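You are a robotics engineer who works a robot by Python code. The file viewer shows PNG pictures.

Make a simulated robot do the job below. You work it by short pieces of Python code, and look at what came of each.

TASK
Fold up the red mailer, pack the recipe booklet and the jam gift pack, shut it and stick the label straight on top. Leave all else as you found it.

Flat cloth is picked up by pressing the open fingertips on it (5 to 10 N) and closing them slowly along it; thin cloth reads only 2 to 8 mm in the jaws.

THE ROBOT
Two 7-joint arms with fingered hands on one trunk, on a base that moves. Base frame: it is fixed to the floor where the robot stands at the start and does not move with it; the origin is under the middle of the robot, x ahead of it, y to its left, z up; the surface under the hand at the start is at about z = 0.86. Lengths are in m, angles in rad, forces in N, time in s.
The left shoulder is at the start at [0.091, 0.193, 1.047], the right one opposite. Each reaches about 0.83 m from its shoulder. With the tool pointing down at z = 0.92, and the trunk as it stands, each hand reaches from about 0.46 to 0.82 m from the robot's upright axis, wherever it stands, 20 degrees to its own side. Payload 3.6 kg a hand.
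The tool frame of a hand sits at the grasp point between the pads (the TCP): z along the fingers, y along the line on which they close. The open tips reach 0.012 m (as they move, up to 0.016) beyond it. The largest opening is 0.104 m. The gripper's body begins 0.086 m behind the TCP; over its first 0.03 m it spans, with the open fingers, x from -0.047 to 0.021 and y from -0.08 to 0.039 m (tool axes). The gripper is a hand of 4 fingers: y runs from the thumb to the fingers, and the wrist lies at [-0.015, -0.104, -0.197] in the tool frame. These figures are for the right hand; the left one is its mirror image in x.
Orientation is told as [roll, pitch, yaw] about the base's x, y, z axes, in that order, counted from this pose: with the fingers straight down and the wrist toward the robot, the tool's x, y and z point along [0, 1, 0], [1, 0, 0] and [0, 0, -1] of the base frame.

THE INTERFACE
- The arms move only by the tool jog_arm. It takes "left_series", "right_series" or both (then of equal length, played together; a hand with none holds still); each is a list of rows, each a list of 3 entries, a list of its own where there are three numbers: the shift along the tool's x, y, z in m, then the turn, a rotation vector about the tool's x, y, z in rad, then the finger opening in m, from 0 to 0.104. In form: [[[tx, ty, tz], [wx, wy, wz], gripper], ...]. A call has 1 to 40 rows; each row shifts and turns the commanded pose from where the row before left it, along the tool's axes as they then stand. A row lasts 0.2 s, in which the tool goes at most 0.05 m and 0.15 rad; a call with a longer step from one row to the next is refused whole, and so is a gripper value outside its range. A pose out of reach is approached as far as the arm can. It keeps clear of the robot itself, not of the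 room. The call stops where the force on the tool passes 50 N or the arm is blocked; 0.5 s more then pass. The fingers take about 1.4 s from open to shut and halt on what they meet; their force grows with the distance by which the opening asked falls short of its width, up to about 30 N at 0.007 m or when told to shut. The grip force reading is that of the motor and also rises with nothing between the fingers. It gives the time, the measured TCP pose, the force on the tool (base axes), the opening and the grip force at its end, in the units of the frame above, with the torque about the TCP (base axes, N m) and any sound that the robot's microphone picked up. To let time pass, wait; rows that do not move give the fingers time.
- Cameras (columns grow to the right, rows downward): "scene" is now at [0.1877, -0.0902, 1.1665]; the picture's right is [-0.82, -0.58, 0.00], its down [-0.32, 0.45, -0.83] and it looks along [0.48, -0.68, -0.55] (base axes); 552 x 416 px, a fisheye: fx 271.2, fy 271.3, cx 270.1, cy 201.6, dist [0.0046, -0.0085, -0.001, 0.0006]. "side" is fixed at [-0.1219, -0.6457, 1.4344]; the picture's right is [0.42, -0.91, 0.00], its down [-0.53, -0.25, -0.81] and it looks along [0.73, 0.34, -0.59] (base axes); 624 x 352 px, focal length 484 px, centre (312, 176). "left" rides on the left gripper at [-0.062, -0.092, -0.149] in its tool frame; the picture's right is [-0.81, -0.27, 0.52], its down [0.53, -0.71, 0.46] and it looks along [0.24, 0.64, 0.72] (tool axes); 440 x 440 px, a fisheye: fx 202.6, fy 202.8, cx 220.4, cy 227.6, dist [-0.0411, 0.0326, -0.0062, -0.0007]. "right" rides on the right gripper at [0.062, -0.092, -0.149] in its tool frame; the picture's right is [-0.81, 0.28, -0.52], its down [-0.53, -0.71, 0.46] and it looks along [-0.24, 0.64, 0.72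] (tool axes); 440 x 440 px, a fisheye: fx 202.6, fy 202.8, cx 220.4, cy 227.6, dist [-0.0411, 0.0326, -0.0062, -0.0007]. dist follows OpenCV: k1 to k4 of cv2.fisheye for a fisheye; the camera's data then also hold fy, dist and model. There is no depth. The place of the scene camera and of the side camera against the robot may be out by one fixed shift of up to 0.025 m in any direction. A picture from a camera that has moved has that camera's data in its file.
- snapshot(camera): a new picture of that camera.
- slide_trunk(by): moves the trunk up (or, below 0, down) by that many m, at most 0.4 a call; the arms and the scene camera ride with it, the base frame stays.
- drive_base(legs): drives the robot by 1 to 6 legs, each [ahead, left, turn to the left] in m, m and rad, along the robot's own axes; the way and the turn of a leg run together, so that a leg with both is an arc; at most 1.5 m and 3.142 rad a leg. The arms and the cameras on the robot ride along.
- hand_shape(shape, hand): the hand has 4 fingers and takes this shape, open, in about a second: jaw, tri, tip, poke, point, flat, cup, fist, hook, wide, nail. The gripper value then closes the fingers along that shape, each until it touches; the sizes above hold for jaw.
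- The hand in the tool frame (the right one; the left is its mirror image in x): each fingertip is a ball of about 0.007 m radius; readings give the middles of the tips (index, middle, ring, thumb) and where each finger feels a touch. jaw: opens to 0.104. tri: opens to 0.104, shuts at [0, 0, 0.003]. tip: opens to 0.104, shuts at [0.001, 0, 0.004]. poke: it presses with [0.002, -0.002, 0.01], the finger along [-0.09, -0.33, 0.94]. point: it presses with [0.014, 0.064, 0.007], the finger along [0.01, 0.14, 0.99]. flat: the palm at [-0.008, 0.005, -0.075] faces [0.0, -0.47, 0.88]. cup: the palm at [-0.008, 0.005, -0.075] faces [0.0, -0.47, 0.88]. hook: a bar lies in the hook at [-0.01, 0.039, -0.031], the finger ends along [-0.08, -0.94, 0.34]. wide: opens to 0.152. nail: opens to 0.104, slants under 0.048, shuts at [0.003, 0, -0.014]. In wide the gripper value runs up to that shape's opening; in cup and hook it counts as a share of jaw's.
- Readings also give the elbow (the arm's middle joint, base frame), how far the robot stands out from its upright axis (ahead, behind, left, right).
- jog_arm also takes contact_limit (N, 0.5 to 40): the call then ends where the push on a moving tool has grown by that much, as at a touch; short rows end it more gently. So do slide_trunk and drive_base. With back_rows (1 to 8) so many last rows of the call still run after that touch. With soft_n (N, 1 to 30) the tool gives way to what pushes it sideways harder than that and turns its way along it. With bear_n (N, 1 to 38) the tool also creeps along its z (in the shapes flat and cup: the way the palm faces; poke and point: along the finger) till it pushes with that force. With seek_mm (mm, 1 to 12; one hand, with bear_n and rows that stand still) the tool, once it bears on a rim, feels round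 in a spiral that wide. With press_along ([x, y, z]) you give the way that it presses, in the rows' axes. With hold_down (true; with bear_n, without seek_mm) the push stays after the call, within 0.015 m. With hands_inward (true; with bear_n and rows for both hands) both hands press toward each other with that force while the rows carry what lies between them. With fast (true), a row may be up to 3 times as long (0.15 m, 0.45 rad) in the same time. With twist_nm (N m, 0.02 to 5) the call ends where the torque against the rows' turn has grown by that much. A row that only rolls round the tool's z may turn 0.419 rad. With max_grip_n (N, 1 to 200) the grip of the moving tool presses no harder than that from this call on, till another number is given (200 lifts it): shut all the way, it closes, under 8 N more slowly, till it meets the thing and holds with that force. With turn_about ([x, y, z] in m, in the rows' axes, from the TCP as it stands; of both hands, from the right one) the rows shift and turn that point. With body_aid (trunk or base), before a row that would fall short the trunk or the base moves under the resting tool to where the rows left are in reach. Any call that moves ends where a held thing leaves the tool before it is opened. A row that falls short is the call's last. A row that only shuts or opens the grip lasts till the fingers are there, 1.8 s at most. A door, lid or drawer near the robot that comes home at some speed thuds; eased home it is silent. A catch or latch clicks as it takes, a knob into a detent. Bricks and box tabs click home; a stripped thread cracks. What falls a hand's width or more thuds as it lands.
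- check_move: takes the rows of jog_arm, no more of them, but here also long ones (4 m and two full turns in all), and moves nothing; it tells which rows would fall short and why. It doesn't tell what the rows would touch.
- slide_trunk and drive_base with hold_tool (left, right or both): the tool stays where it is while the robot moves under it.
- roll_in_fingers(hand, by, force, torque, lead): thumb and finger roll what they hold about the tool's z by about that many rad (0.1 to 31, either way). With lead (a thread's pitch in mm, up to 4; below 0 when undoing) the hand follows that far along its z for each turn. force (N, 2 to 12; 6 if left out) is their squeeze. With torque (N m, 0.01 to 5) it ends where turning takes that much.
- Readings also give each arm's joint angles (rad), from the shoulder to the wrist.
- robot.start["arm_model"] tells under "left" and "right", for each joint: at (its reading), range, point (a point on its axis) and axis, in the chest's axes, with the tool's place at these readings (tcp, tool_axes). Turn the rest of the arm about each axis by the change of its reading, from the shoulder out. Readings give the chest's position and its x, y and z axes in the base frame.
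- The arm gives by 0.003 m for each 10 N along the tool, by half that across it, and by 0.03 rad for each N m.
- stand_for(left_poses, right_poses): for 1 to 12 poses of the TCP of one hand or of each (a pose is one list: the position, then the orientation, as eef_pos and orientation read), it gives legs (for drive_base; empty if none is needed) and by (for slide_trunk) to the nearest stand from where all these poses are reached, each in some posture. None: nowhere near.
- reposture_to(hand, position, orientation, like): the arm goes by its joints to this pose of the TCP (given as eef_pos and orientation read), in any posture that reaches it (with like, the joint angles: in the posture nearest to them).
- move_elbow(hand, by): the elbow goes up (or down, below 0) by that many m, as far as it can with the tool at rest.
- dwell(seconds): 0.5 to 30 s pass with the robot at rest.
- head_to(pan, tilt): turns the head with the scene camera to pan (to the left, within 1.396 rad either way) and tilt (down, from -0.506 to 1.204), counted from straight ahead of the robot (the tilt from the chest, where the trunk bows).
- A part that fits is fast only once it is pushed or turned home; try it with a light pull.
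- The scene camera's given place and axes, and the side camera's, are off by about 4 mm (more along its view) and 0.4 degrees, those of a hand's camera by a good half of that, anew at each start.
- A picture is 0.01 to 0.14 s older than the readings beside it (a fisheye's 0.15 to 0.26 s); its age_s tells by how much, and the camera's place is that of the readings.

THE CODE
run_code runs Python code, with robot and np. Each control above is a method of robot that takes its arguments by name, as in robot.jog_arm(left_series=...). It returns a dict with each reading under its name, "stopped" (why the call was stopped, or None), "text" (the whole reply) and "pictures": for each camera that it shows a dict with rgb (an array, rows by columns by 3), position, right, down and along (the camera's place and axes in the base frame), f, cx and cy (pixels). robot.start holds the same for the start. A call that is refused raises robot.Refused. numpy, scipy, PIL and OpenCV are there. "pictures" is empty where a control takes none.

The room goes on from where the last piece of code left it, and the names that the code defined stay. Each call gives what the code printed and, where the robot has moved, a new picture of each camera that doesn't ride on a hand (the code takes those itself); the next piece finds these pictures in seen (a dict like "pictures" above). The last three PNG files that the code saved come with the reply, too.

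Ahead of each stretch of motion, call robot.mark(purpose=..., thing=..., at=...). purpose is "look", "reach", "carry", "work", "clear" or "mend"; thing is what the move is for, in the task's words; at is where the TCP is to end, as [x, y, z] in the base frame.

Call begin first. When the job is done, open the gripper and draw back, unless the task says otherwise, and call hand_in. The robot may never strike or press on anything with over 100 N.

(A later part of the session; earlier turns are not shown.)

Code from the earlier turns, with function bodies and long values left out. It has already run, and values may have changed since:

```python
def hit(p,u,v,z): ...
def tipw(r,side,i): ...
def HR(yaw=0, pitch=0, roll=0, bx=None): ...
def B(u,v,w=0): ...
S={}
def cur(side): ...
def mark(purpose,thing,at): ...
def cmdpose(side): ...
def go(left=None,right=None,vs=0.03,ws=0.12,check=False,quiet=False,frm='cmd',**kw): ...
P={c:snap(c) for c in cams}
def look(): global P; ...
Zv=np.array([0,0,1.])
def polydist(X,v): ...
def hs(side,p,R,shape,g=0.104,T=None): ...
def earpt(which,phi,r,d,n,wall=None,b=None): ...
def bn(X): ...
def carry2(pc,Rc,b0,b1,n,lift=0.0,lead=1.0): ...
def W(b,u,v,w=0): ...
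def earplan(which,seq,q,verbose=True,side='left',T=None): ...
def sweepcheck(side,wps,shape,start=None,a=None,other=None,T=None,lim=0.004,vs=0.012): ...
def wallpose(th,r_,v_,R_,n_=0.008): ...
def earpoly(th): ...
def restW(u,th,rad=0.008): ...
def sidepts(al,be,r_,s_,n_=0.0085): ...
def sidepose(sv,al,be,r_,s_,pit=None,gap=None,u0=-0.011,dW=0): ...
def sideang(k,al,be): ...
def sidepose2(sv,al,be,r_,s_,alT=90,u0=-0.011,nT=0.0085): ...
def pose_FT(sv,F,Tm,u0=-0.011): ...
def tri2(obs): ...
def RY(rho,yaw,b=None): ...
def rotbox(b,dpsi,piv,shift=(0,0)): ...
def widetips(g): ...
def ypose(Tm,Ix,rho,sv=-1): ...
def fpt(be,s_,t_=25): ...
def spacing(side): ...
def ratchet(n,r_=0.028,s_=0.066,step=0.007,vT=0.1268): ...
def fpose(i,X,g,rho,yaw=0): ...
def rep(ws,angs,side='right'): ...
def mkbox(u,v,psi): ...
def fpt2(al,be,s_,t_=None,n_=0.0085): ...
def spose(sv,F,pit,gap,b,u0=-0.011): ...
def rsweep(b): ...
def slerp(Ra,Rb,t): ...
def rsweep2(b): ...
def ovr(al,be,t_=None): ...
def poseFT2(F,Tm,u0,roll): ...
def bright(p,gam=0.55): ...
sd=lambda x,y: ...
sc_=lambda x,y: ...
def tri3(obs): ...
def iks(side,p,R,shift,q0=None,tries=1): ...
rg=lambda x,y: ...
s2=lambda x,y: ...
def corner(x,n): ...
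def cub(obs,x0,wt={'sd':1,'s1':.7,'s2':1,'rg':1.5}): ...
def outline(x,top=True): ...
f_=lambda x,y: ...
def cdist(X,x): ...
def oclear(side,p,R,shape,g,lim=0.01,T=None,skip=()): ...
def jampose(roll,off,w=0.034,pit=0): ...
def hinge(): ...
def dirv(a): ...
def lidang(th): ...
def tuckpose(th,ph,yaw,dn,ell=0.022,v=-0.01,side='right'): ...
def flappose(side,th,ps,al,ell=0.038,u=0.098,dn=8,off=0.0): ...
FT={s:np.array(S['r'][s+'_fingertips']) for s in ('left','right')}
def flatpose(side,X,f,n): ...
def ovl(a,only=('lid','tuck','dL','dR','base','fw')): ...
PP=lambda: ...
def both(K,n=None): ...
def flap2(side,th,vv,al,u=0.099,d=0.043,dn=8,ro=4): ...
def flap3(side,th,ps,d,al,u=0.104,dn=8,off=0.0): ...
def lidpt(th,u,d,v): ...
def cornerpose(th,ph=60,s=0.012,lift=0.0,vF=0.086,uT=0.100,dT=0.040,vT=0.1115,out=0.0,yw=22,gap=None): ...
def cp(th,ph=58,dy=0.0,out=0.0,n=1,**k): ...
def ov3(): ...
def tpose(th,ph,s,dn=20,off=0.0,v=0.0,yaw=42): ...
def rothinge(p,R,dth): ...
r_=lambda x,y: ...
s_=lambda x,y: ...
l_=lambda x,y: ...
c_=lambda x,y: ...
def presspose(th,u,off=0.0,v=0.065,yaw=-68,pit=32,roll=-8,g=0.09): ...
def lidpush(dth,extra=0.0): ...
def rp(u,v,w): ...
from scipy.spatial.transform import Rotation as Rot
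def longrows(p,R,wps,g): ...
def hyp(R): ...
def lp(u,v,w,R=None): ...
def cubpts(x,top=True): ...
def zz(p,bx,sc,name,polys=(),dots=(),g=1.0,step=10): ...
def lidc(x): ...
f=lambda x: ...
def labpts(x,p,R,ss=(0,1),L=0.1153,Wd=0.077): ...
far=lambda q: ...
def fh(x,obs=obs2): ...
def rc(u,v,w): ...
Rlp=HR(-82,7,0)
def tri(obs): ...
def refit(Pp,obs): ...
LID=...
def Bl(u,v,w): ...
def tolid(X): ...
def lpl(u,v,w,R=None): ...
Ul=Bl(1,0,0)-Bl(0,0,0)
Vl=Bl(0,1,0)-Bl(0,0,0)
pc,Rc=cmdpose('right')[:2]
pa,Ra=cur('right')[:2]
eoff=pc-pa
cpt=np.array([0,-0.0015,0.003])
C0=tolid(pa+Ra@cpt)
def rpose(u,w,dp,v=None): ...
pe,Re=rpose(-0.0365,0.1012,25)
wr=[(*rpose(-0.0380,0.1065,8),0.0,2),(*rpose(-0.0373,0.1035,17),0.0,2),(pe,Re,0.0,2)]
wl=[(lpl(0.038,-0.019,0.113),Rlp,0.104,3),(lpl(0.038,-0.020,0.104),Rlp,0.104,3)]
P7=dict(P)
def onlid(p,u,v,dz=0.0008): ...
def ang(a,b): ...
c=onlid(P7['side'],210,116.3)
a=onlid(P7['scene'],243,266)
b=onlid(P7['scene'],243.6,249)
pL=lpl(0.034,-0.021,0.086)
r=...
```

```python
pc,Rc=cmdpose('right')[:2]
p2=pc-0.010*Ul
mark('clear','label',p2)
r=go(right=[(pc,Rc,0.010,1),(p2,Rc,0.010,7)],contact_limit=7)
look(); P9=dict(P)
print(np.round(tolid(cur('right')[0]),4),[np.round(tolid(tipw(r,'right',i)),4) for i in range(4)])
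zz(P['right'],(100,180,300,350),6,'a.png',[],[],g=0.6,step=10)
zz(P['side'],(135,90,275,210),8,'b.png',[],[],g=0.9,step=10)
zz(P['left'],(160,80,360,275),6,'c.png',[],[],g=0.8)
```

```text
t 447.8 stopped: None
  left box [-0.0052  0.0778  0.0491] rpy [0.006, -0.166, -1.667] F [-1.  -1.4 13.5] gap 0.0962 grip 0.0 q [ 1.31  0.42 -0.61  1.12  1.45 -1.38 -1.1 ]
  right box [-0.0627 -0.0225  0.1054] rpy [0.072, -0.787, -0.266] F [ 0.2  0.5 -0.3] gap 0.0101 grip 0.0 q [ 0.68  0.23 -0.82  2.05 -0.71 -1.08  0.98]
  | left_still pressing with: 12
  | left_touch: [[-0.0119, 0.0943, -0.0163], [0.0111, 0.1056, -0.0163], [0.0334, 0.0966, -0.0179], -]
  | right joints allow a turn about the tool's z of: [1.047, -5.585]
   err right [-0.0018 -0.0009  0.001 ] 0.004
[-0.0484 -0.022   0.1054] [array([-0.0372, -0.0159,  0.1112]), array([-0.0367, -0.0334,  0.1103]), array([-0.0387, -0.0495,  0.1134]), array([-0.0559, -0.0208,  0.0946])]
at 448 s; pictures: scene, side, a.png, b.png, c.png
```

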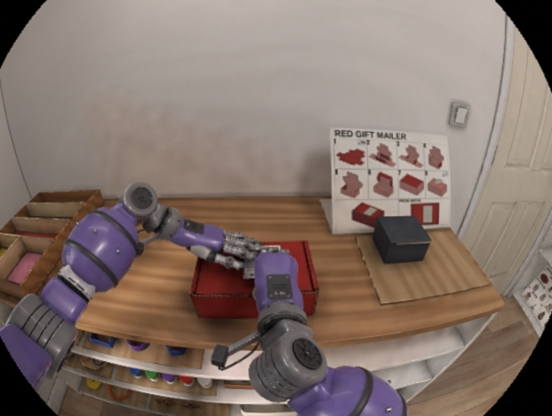

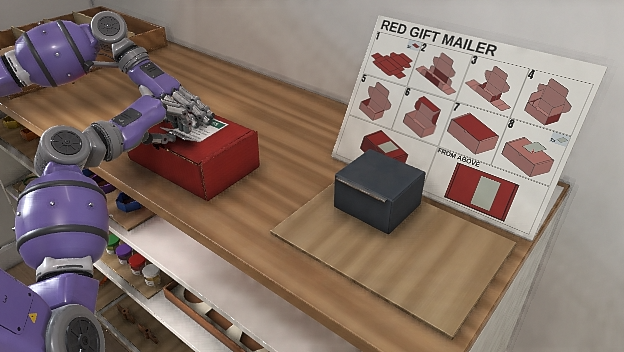

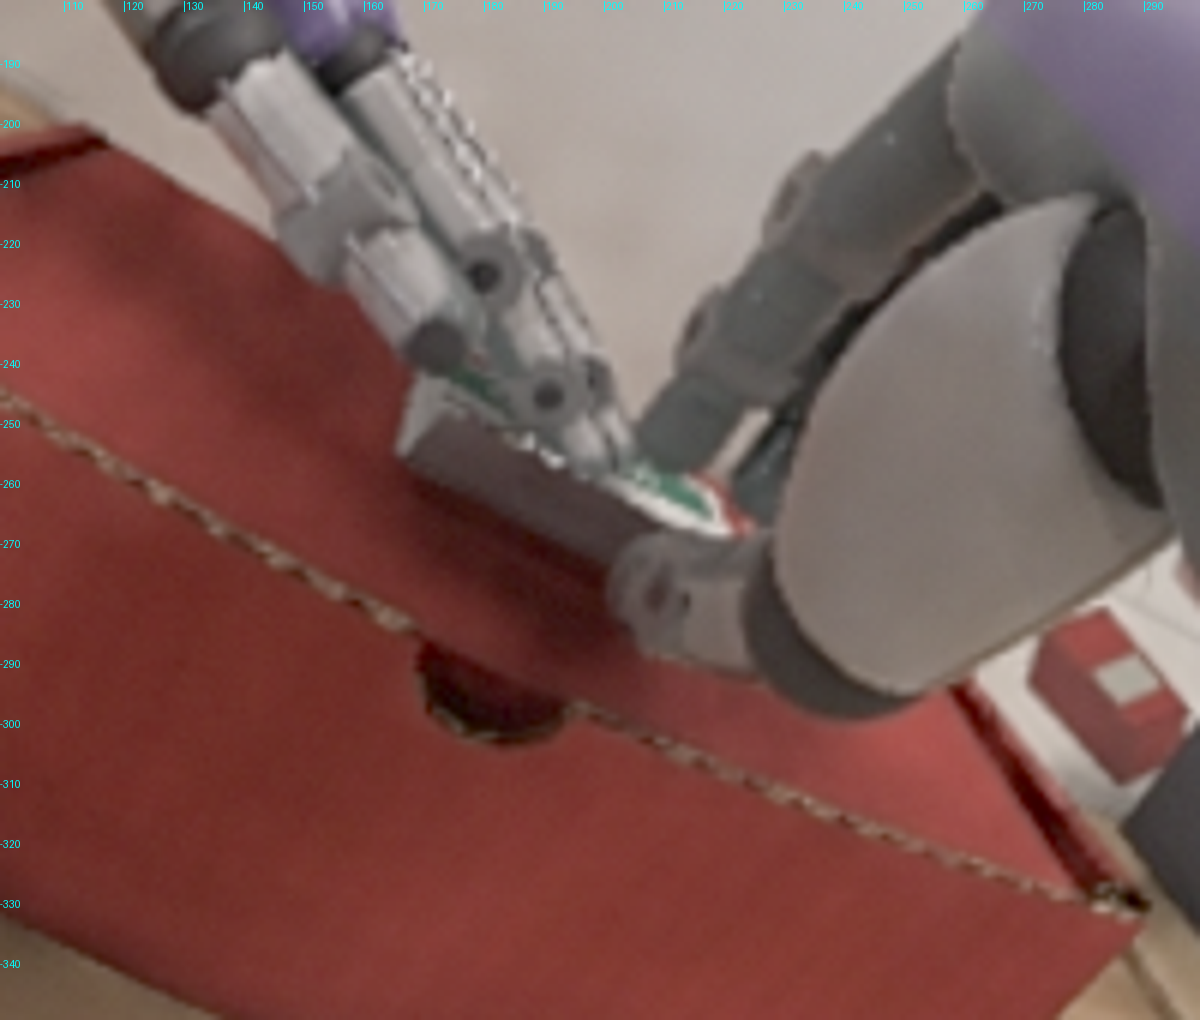

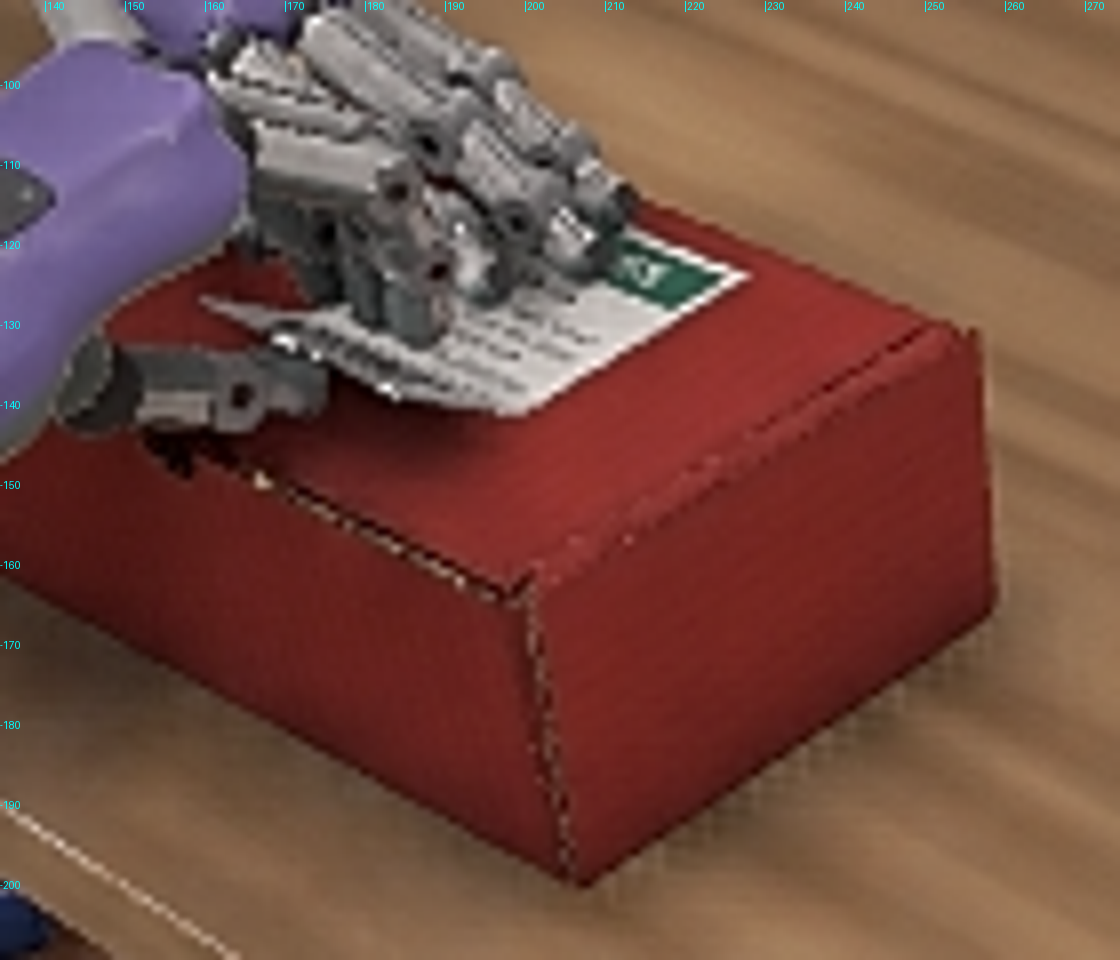

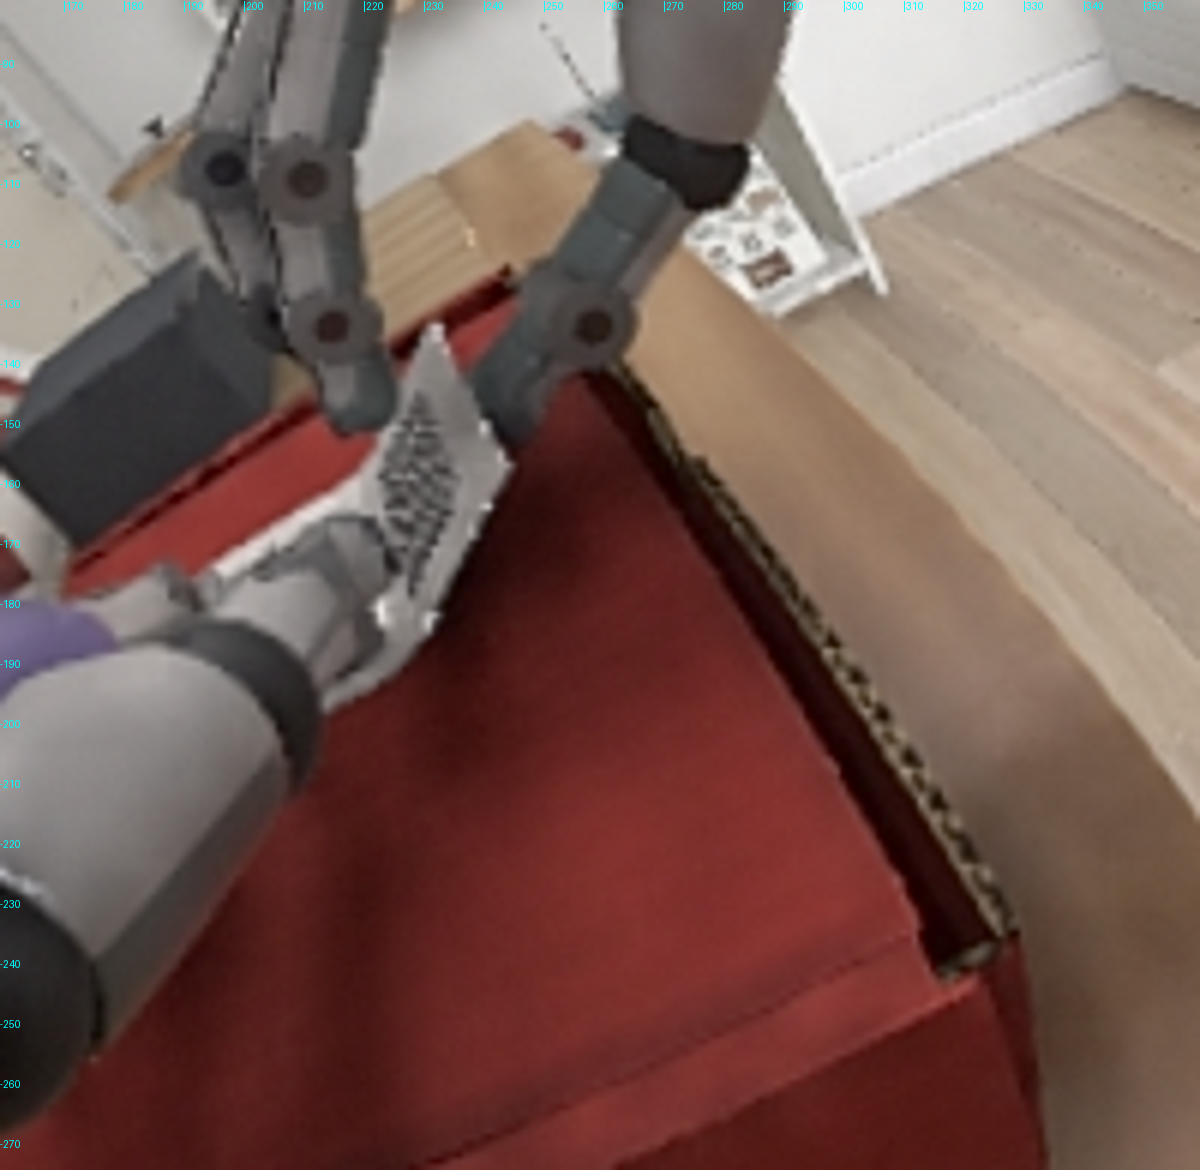

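```python
pc,Rc=cmdpose('right')[:2]
p2=pc-0.022*Ul+0.001*Zv
mark('clear','label',p2)
r=go(right=[(pc-0.008*Ul,Rc,0.010,3),(p2,Rc,0.010,3)],contact_limit=4)
look(); P10=dict(P)
zz(P['right'],(100,180,300,350),6,'a.png',[],[],g=0.6,step=10)
zz(P['side'],(135,90,275,210),8,'b.png',[],[],g=0.9,step=10)
zz(P['left'],(160,80,360,275),6,'c.png',[],[],g=0.8)
```

```text
t 449.7 stopped: None
  left box [-0.0051  0.0776  0.0492] rpy [0.006, -0.168, -1.667] F [-0.6 -1.3 12.3] gap 0.0 grip 0.1 q [ 1.31  0.42 -0.61  1.12  1.45 -1.38 -1.1 ]
  right box [-0.0836 -0.0209  0.1071] rpy [0.069, -0.788, -0.266] F [ 0.1 -0.4  0. ] gap 0.0101 grip 0.1 q [ 0.63  0.23 -0.83  2.12 -0.75 -1.11  0.97]
  | left_still pressing with: 12
  | left_touch: [-, [0.0112, 0.1059, -0.0163], [0.0325, 0.0979, -0.0189], -]
  | right joints allow a turn about the tool's z of: [0.873, -5.585]
   err right [-0.001   0.0004  0.0019] 0.007
at 450 s; pictures: scene, side, a.png, b.png, c.png
```

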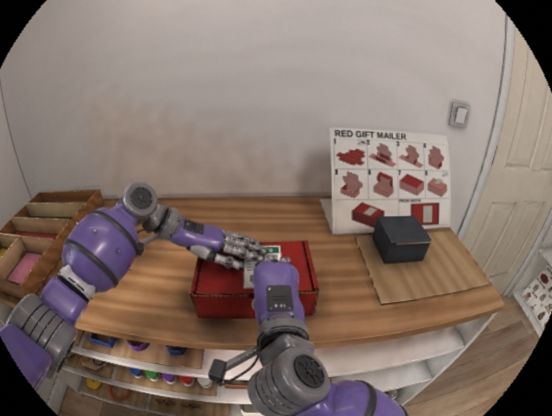

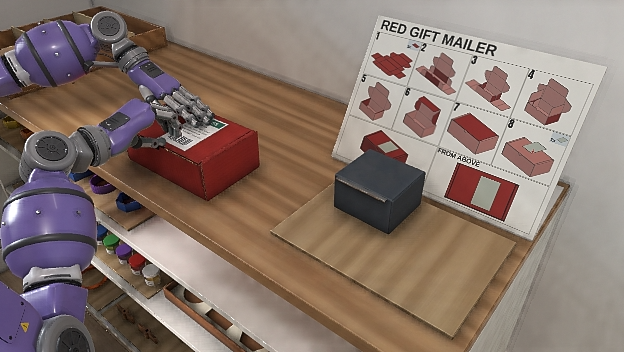

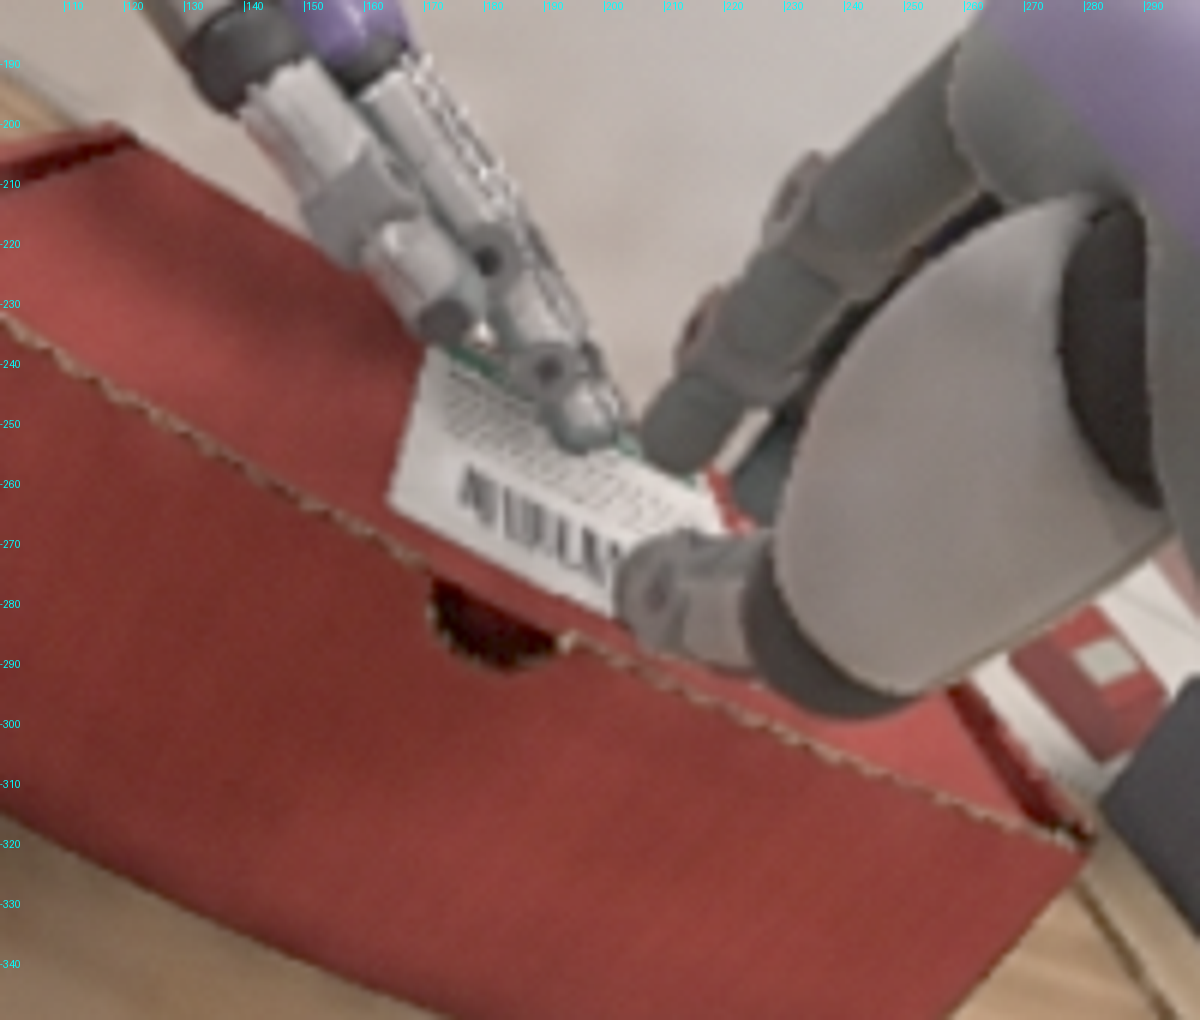

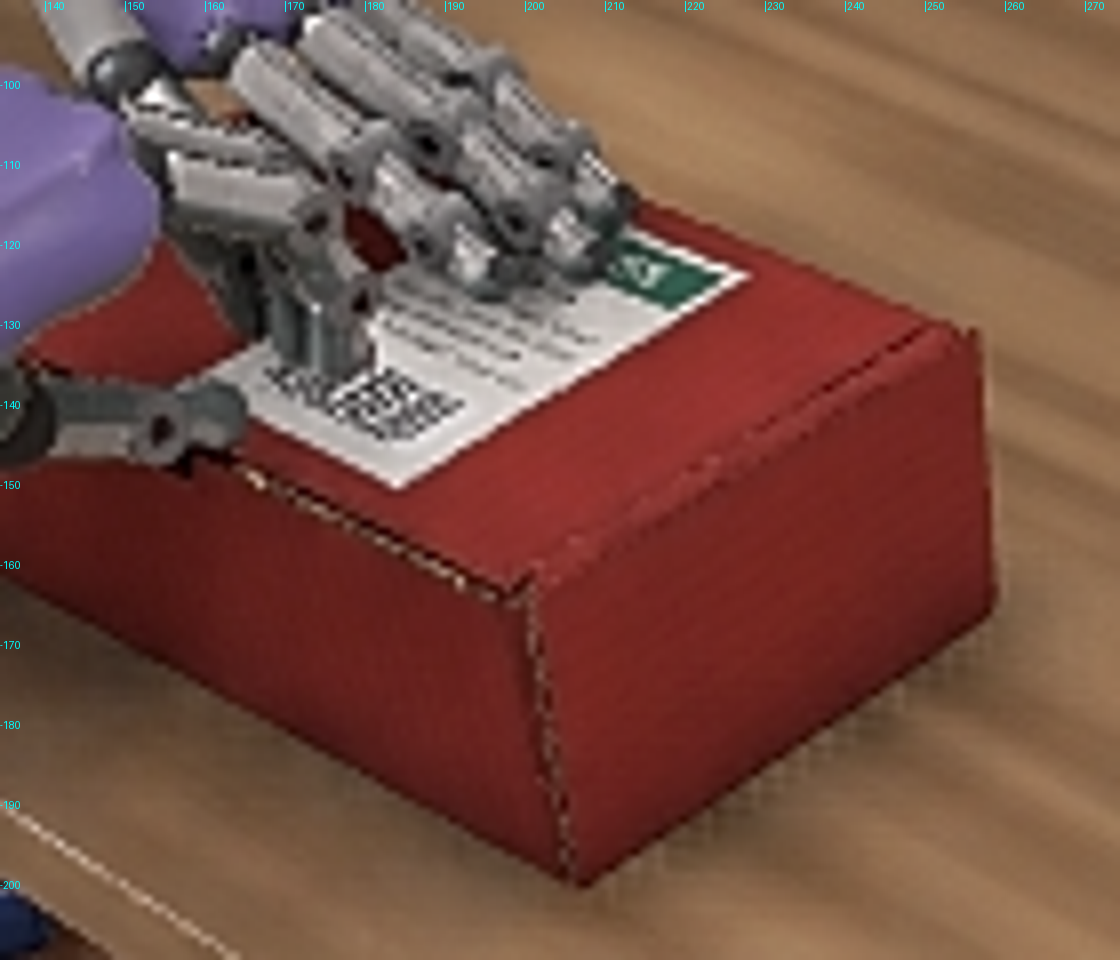

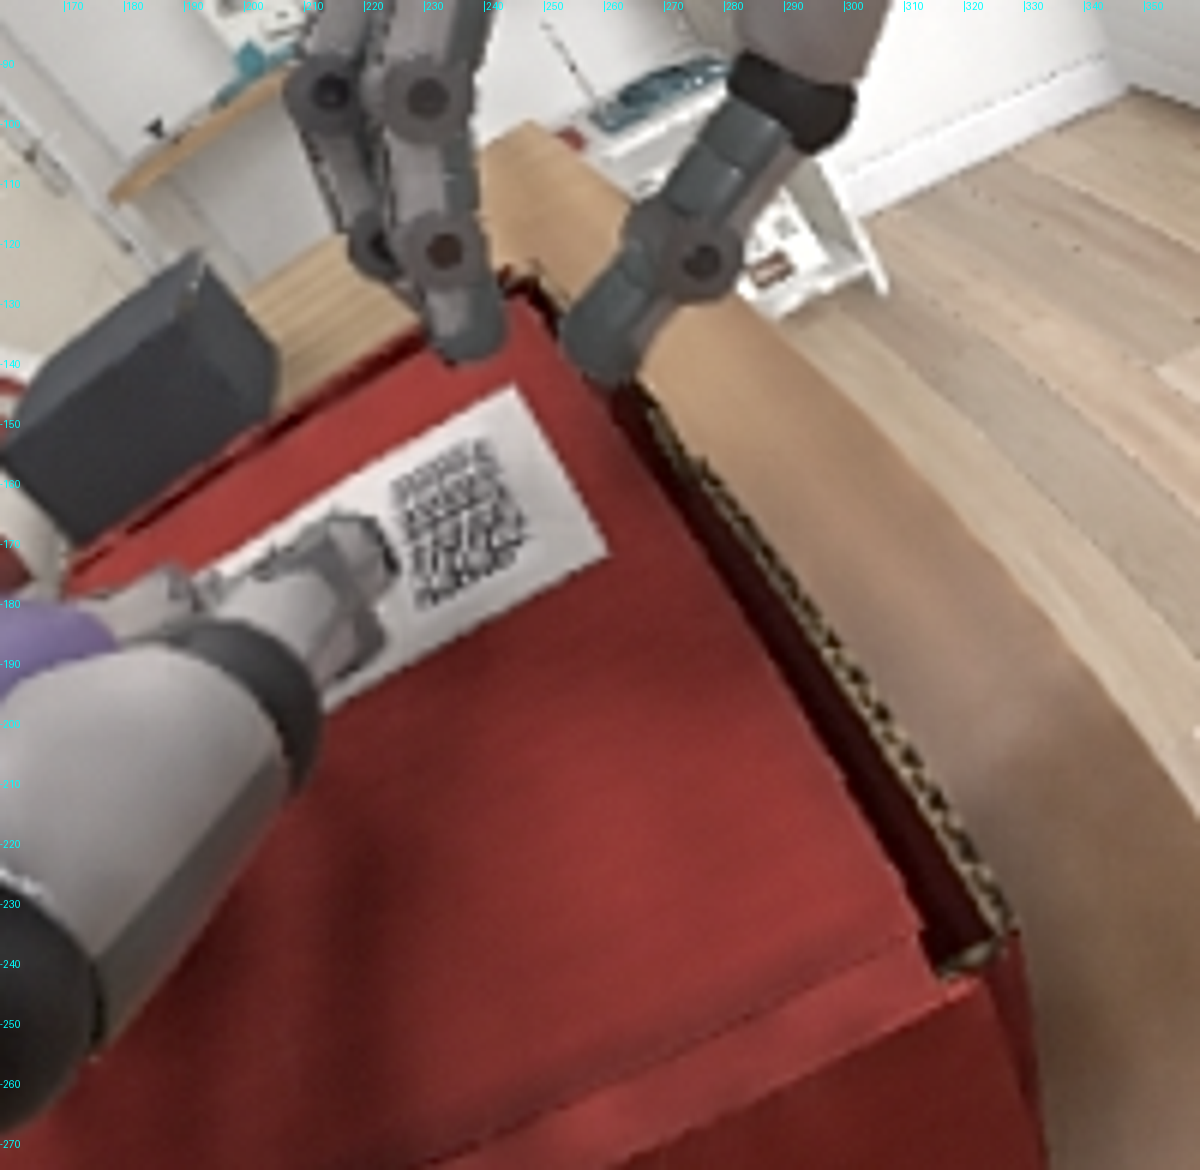

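```python
for nm,c,a,b in (('nr','side',184,150.8),('fr','side',228.3,123.9),('nl','left',261,171.5),('nr','left',245.3,143.3),('nl','right',163.8,262.7)):
    print(nm,c,np.round(onlid(P10[c],a,b),4))
def wlid(u): return (LID[5]+LID[6])/2+u/LID[3]*(LID[6]-LID[5])
Rs=HR(7,38,0); th=np.array([0,-0.012,0.003])
def rth(u,v,w,R=None):
    R=Rs if R is None else R
    return Bl(u,v,w)-R@th
pc,Rc=cmdpose('right')[:2]
wr=[(rth(-0.066,-0.05,0.108,slerp(Rc,Rs,0.5)),slerp(Rc,Rs,0.5),0.010,2),(rth(-0.040,-0.082,0.104),Rs,0.010,2),(rth(-0.03,-0.088,0.094),Rs,0.010,2)]
Rrub=Rot.from_rotvec(np.radians(-5.5)*Vl).as_matrix()@HR(-82,3,0)
print('tips rel middle',[np.round(np.array([Ul,Vl,Zv])@Rrub@(FT['left'][i]-FT['left'][1]),4) for i in range(4)])
path=[(0.015,-0.021),(-0.036,-0.021),(-0.036,-0.043),(0.044,-0.043),(0.044,0.002),(-0.036,0.002)]
nR,CR,rR=hs('right',rth(-0.03,-0.088,0.088),Rs,'jaw',0.010)
for u,v in path+[(0,-0.043),(-0.02,-0.043)]:
    nL,CL,rL=hs('left',lpl(u,v,0.084,Rrub),Rrub,'flat')
    D=np.linalg.norm(CL[:,None]-CR[None],axis=2)-rL[:,None]-rR[None]; i,j=np.unravel_index(D.argmin(),D.shape)
    Z=np.array([tolid(c)[2] for c in CL])-rL; k=[n for n in range(len(nL)) if nL[n].startswith(('thumb','palm'))]
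    print(u,v,nL[i],nR[j],round(D.min(),4),'lowest thumb/palm',round(Z[k].min(),4))
go(right=wr,check=True)
go(left=[(lpl(u,v,0.083,Rrub),Rrub,0.104) for u,v in path],check=True)
```

```text
nr side [-0.0569 -0.0576  0.0806]
fr side [ 0.0605 -0.0555  0.0838]
nl left [-0.0574  0.0188  0.0806]
nr left [-0.0569 -0.0591  0.0806]
nl right [-0.0516  0.0169  0.0807]
tips rel middle [array([-0.0235,  0.007 ,  0.0021]), array([0., 0., 0.]), array([0.0206, 0.012 , 0.0053]), array([-0.06  ,  0.042 ,  0.0185])]
0.015 -0.021 middle index 0.0567 lowest thumb/palm 0.0911
-0.036 -0.021 middle thumb 0.057 lowest thumb/palm 0.0911
-0.036 -0.043 middle thumb 0.0354 lowest thumb/palm 0.0911
0.044 -0.043 index index 0.0462 lowest thumb/palm 0.0911
0.044 0.002 index index 0.0851 lowest thumb/palm 0.0911
-0.036 0.002 middle index 0.078 lowest thumb/palm 0.0911
0 -0.043 middle index 0.0333 lowest thumb/palm 0.0911
-0.02 -0.043 middle index 0.0334 lowest thumb/palm 0.0911
6 rows: every row is in reach
right 
12 rows: every row is in reach
left
at 450 s; pictures: scene, side
```

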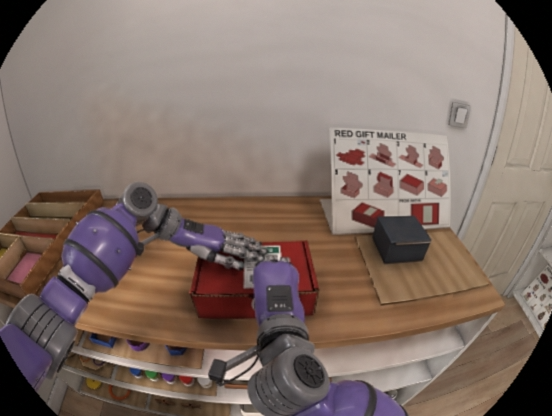

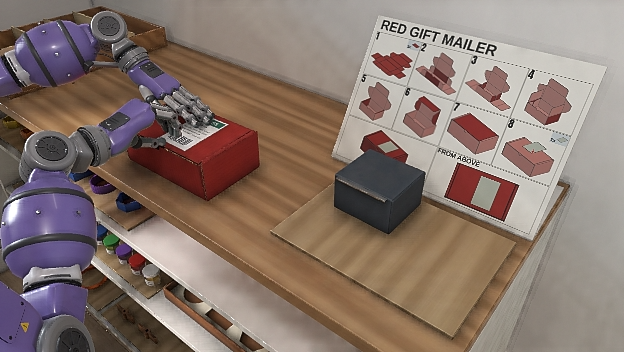

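```python
pe=rth(-0.03,-0.088,0.0875)
mark('reach','red mailer',pe)
r=go(right=wr)
if not r['stopped']:
    mark('work','red mailer',pe)
    r=go(right=[(pe,Rs,0.010,2),(pe,Rs,0.010,4)],bear_n=8,press_along=list(map(float,Rs.T@-Zv)),hold_down=True)
print([np.round(tolid(tipw(r,'right',i)),4) for i in range(4)])
look()
zz(P['side'],(115,80,275,210),7,'b.png',[],[],g=0.9,step=10)
```

```text
t 451.4 stopped: None
  left box [-0.0045  0.0774  0.0499] rpy [0.006, -0.168, -1.667] F [ 1.3 -1.6 12.3] gap 0.0 grip 0.1 q [ 1.31  0.42 -0.61  1.12  1.45 -1.38 -1.1 ]
  right box [-0.0357 -0.0884  0.104 ] rpy [-0.001, -0.665, -0.106] F [-0.  -0.3 -0.1] gap 0.0101 grip 0.0 q [ 0.78  0.46 -0.69  2.09 -0.24 -1.02  0.82]
  | left_still pressing with: 12
  | left_touch: [-, [0.0108, 0.105, -0.0161], [0.0325, 0.0956, -0.0181], -]
  | right joints allow a turn about the tool's z of: [1.571, -5.236]
   err right [ 0.0005 -0.001   0.0002] 0.002
t 453.1 stopped: None
  left box [-0.0051  0.0778  0.05  ] rpy [0.006, -0.166, -1.666] F [ 2.3 -1.2 12.3] gap 0.0 grip 0.1 q [ 1.31  0.42 -0.61  1.12  1.45 -1.38 -1.1 ]
  right box [-0.0366 -0.0885  0.0961] rpy [0.001, -0.672, -0.106] F [-0.8  0.1  9.3] gap 0.0077 grip 0.2 q [ 0.75  0.46 -0.69  2.07 -0.27 -0.98  0.83]
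  | left_mean force: [0.26, -1.11, 12.27]
  | left_still pressing with: 12
  | left_touch: [-, [0.0106, 0.1066, -0.0154], -, -]
  | right_mean force: [-2.2, 0.12, 8.07]
  | right_still pressing with: 8
  | right_touch: [-, -, -, [0.0035, -0.011, 0.0118]]
  | right joints allow a turn about the tool's z of: [1.396, -5.236]
   err right [-0.0004 -0.0011 -0.0012] 0.009
[array([-0.0119, -0.0805,  0.1002]), array([-0.0094, -0.098 ,  0.1002]), array([-0.0093, -0.114 ,  0.1043]), array([-0.0277, -0.0886,  0.09  ])]
at 453 s; pictures: scene, side, b.png
```

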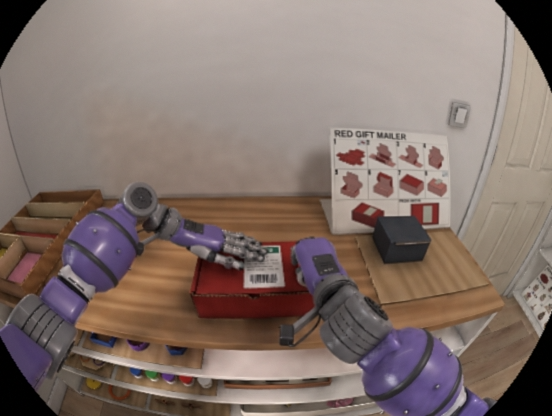

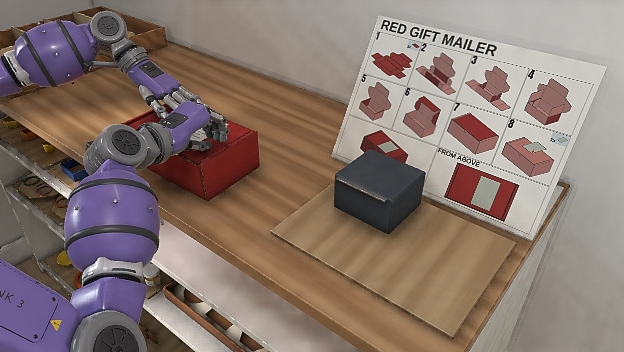

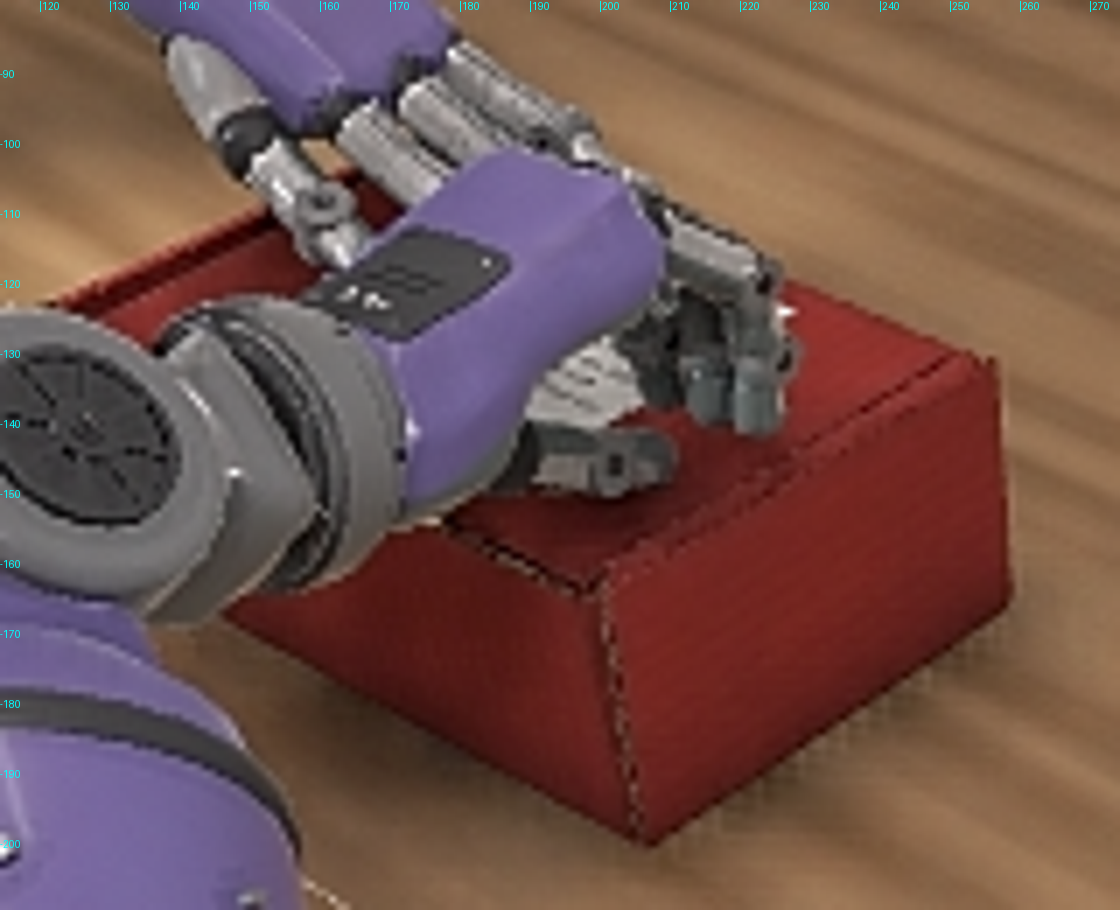

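```python
print([np.round(tolid(tipw(S['r'],'left',i)),4) for i in range(4)])
Rrub=Rot.from_rotvec(np.radians(-11.5)*Vl).as_matrix()@HR(-82,-6,0)
print('tips rel middle',[np.round(np.array([Ul,Vl,Zv])@Rrub@(FT['left'][i]-FT['left'][1]),4) for i in range(4)])
pl,Rl=cmdpose('left')[:2]
m0=tolid(pl+Rl@FT['left'][1]); print('commanded middle tip',np.round(m0,4))
dz=m0[2]-wlid(m0[0])+0.0015
def rub(u,v,R=None): 
    R=Rrub if R is None else R
    return lpl(u,v,wlid(u)+dz,R)
Rm=slerp(Rl,Rrub,0.55)
wl=[(rub(0.018,-0.021,Rm),Rm,0.104,2),(rub(0.0,-0.021),Rrub,0.104,2),(rub(-0.036,-0.021),Rrub,0.104,4),(rub(-0.036,-0.021),Rrub,0.104,1)]
go(left=wl+[(rub(u,v),Rrub,0.104) for u,v in path[2:]],check=True)
```

```text
[array([ 0.0093, -0.014 ,  0.0892]), array([ 0.0332, -0.0211,  0.0864]), array([ 0.0538, -0.0091,  0.0902]), array([-0.025 ,  0.0257,  0.106 ])]
tips rel middle [array([-0.0238,  0.0062,  0.0012]), array([0., 0., 0.]), array([0.0197, 0.0114, 0.0088]), array([-0.0626,  0.0377,  0.0195])]
commanded middle tip [ 0.0336 -0.0209  0.0733]
18 rows: every row is in reach
left
at 453 s; pictures: scene, side
```

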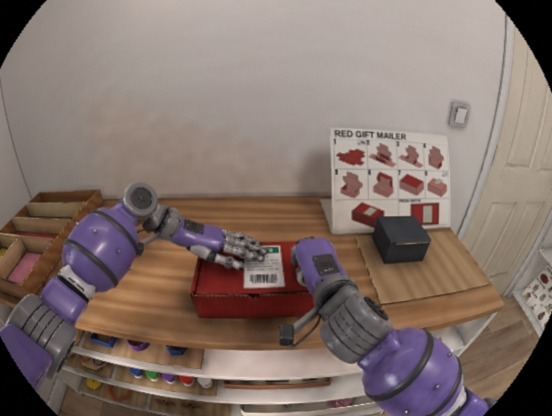

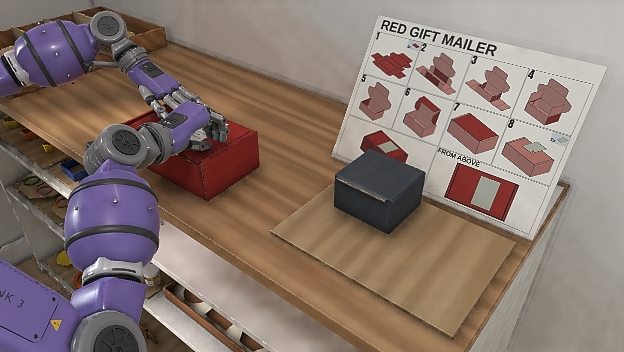

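```python
mark('work','label',wl[-1][0])
r=go(left=wl,bear_n=9,press_along=list(map(float,Rm.T@-Zv)),hold_down=True)
print([np.round(tolid(tipw(r,'left',i)),4) for i in range(4)])
look()
zz(P['scene'],(185,215,325,325),8,'a.png',[lidc(LID)],[],g=0.9,step=10)
zz(P['right'],(80,160,300,350),5,'b.png',[],[],g=0.6,step=10)
```

```text
t 455.4 stopped: None
  left box [-0.0696  0.0819  0.0673] rpy [0.213, 0.023, -1.621] F [ 5.2  1.3 14. ] gap 0.0959 grip 0.0 q [ 1.15  0.61 -0.67  1.77  1.17 -1.34 -0.7 ]
  right box [-0.0341 -0.0867  0.1022] rpy [0.004, -0.674, -0.106] F [3.1 0.7 8.6] gap 0.0117 grip 0.1 q [ 0.76  0.46 -0.68  2.08 -0.26 -0.99  0.83]
  | left_still pressing with: 9
  | left_touch: [[-0.0129, 0.0946, -0.0177], [0.0094, 0.105, -0.0139], -, -]
  | right_still pressing with: 8
  | right_touch: [-, -, -, [0.0031, -0.0181, 0.0119]]
  | left joints allow a turn about the tool's z of: [2.618, -2.443]
   err left [ 0.0042 -0.0015  0.0078] 0.059
[array([-0.0547, -0.0145,  0.085 ]), array([-0.0312, -0.0202,  0.0839]), array([-0.0114, -0.0094,  0.0957]), array([-0.0943,  0.018 ,  0.104 ])]
at 455 s; pictures: scene, side, a.png, b.png
```

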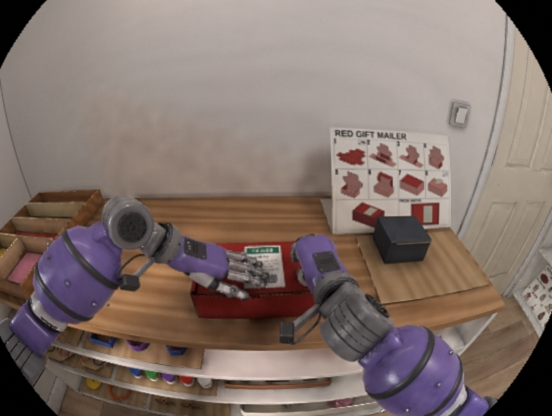

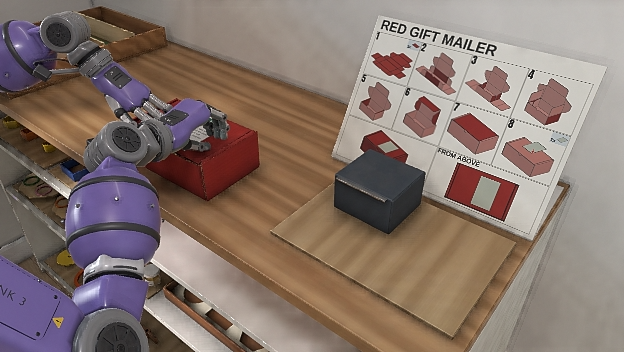

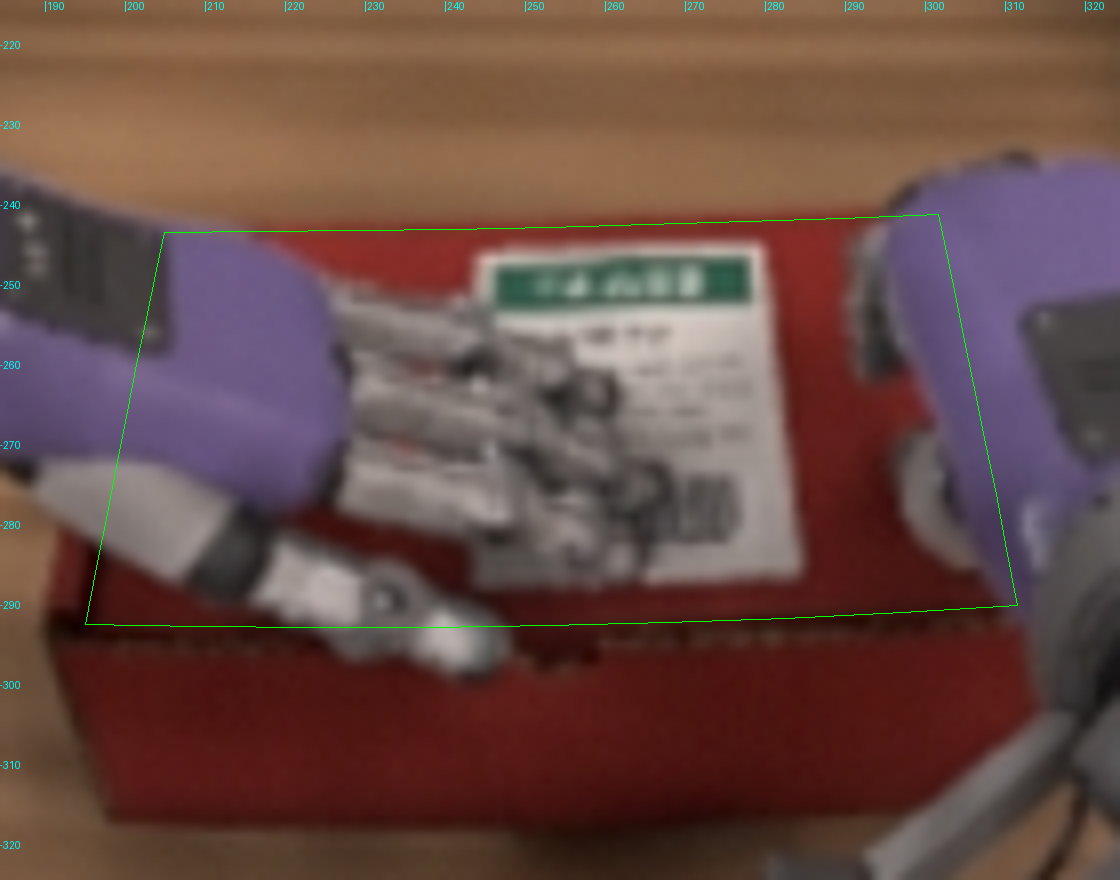

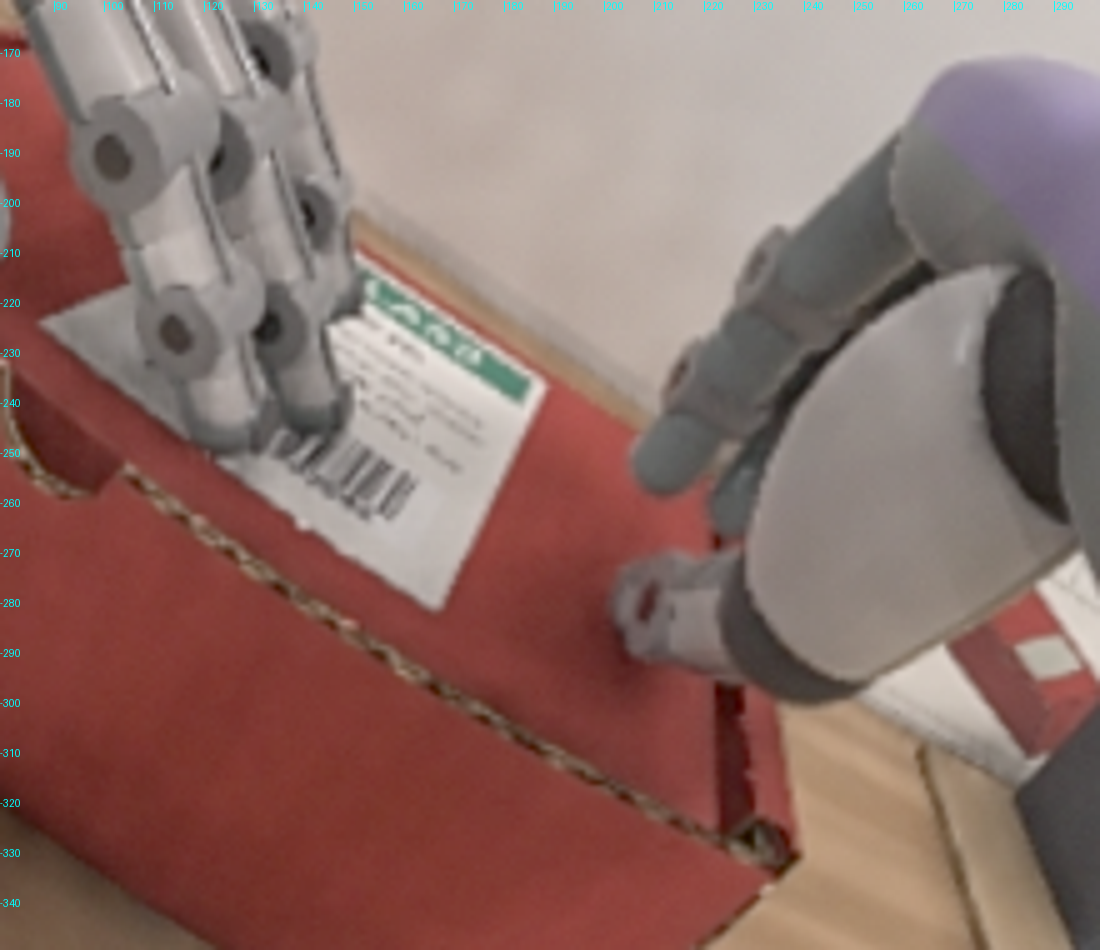

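```python
pl,Rl=cmdpose('left')[:2]
m0=tolid(pl+Rl@FT['left'][1]); print('commanded middle tip',np.round(m0,4))
dz=m0[2]-wlid(m0[0])+0.001
wl=[(rub(-0.028,-0.036),Rrub,0.104,1),(rub(-0.024,-0.047),Rrub,0.104,1),(rub(0.050,-0.047),Rrub,0.104,5),(rub(0.050,0.003),Rrub,0.104,3),(rub(-0.034,0.002),Rrub,0.104,6),(rub(-0.034,0.002),Rrub,0.104,1)]
mark('work','label',wl[-1][0])
r=go(left=wl,bear_n=9,press_along=list(map(float,Rrub.T@-Zv)))
print([np.round(tolid(tipw(r,'left',i)),4) for i in range(4)])
look()
zz(P['scene'],(185,215,325,325),8,'a.png',[lidc(LID)],[],g=0.9,step=10)
zz(P['right'],(60,160,300,350),5,'b.png',[],[],g=0.6,step=10)
```

```text
commanded middle tip [-0.0364 -0.0213  0.0714]
t 459.3 stopped: None
  left box [-0.07    0.1057  0.0693] rpy [0.207, 0.043, -1.627] F [3.6 0.4 9.3] gap 0.0959 grip 0.0 q [ 1.14  0.65 -0.64  1.76  1.21 -1.37 -0.74]
  right box [-0.0379 -0.0882  0.0985] rpy [0.003, -0.667, -0.104] F [-3.6  0.2  7. ] gap 0.0106 grip 0.0 q [ 0.76  0.46 -0.68  2.08 -0.26 -1.    0.82]
  | left_touch: [[-0.0118, 0.0964, -0.0179], [0.01, 0.1058, -0.0151], -, -]
  | right_still pressing with: 8
  | right_touch: [-, -, -, [0.0029, -0.0164, 0.0118]]
  | left joints allow a turn about the tool's z of: [2.618, -2.618]
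   err left [ 0.002  -0.0007  0.0103] 0.037
[array([-0.0544,  0.0095,  0.0864]), array([-0.0304,  0.002 ,  0.0861]), array([-0.0119,  0.0137,  0.0956]), array([-0.0945,  0.0414,  0.1051])]
at 459 s; pictures: scene, side, a.png, b.png
```

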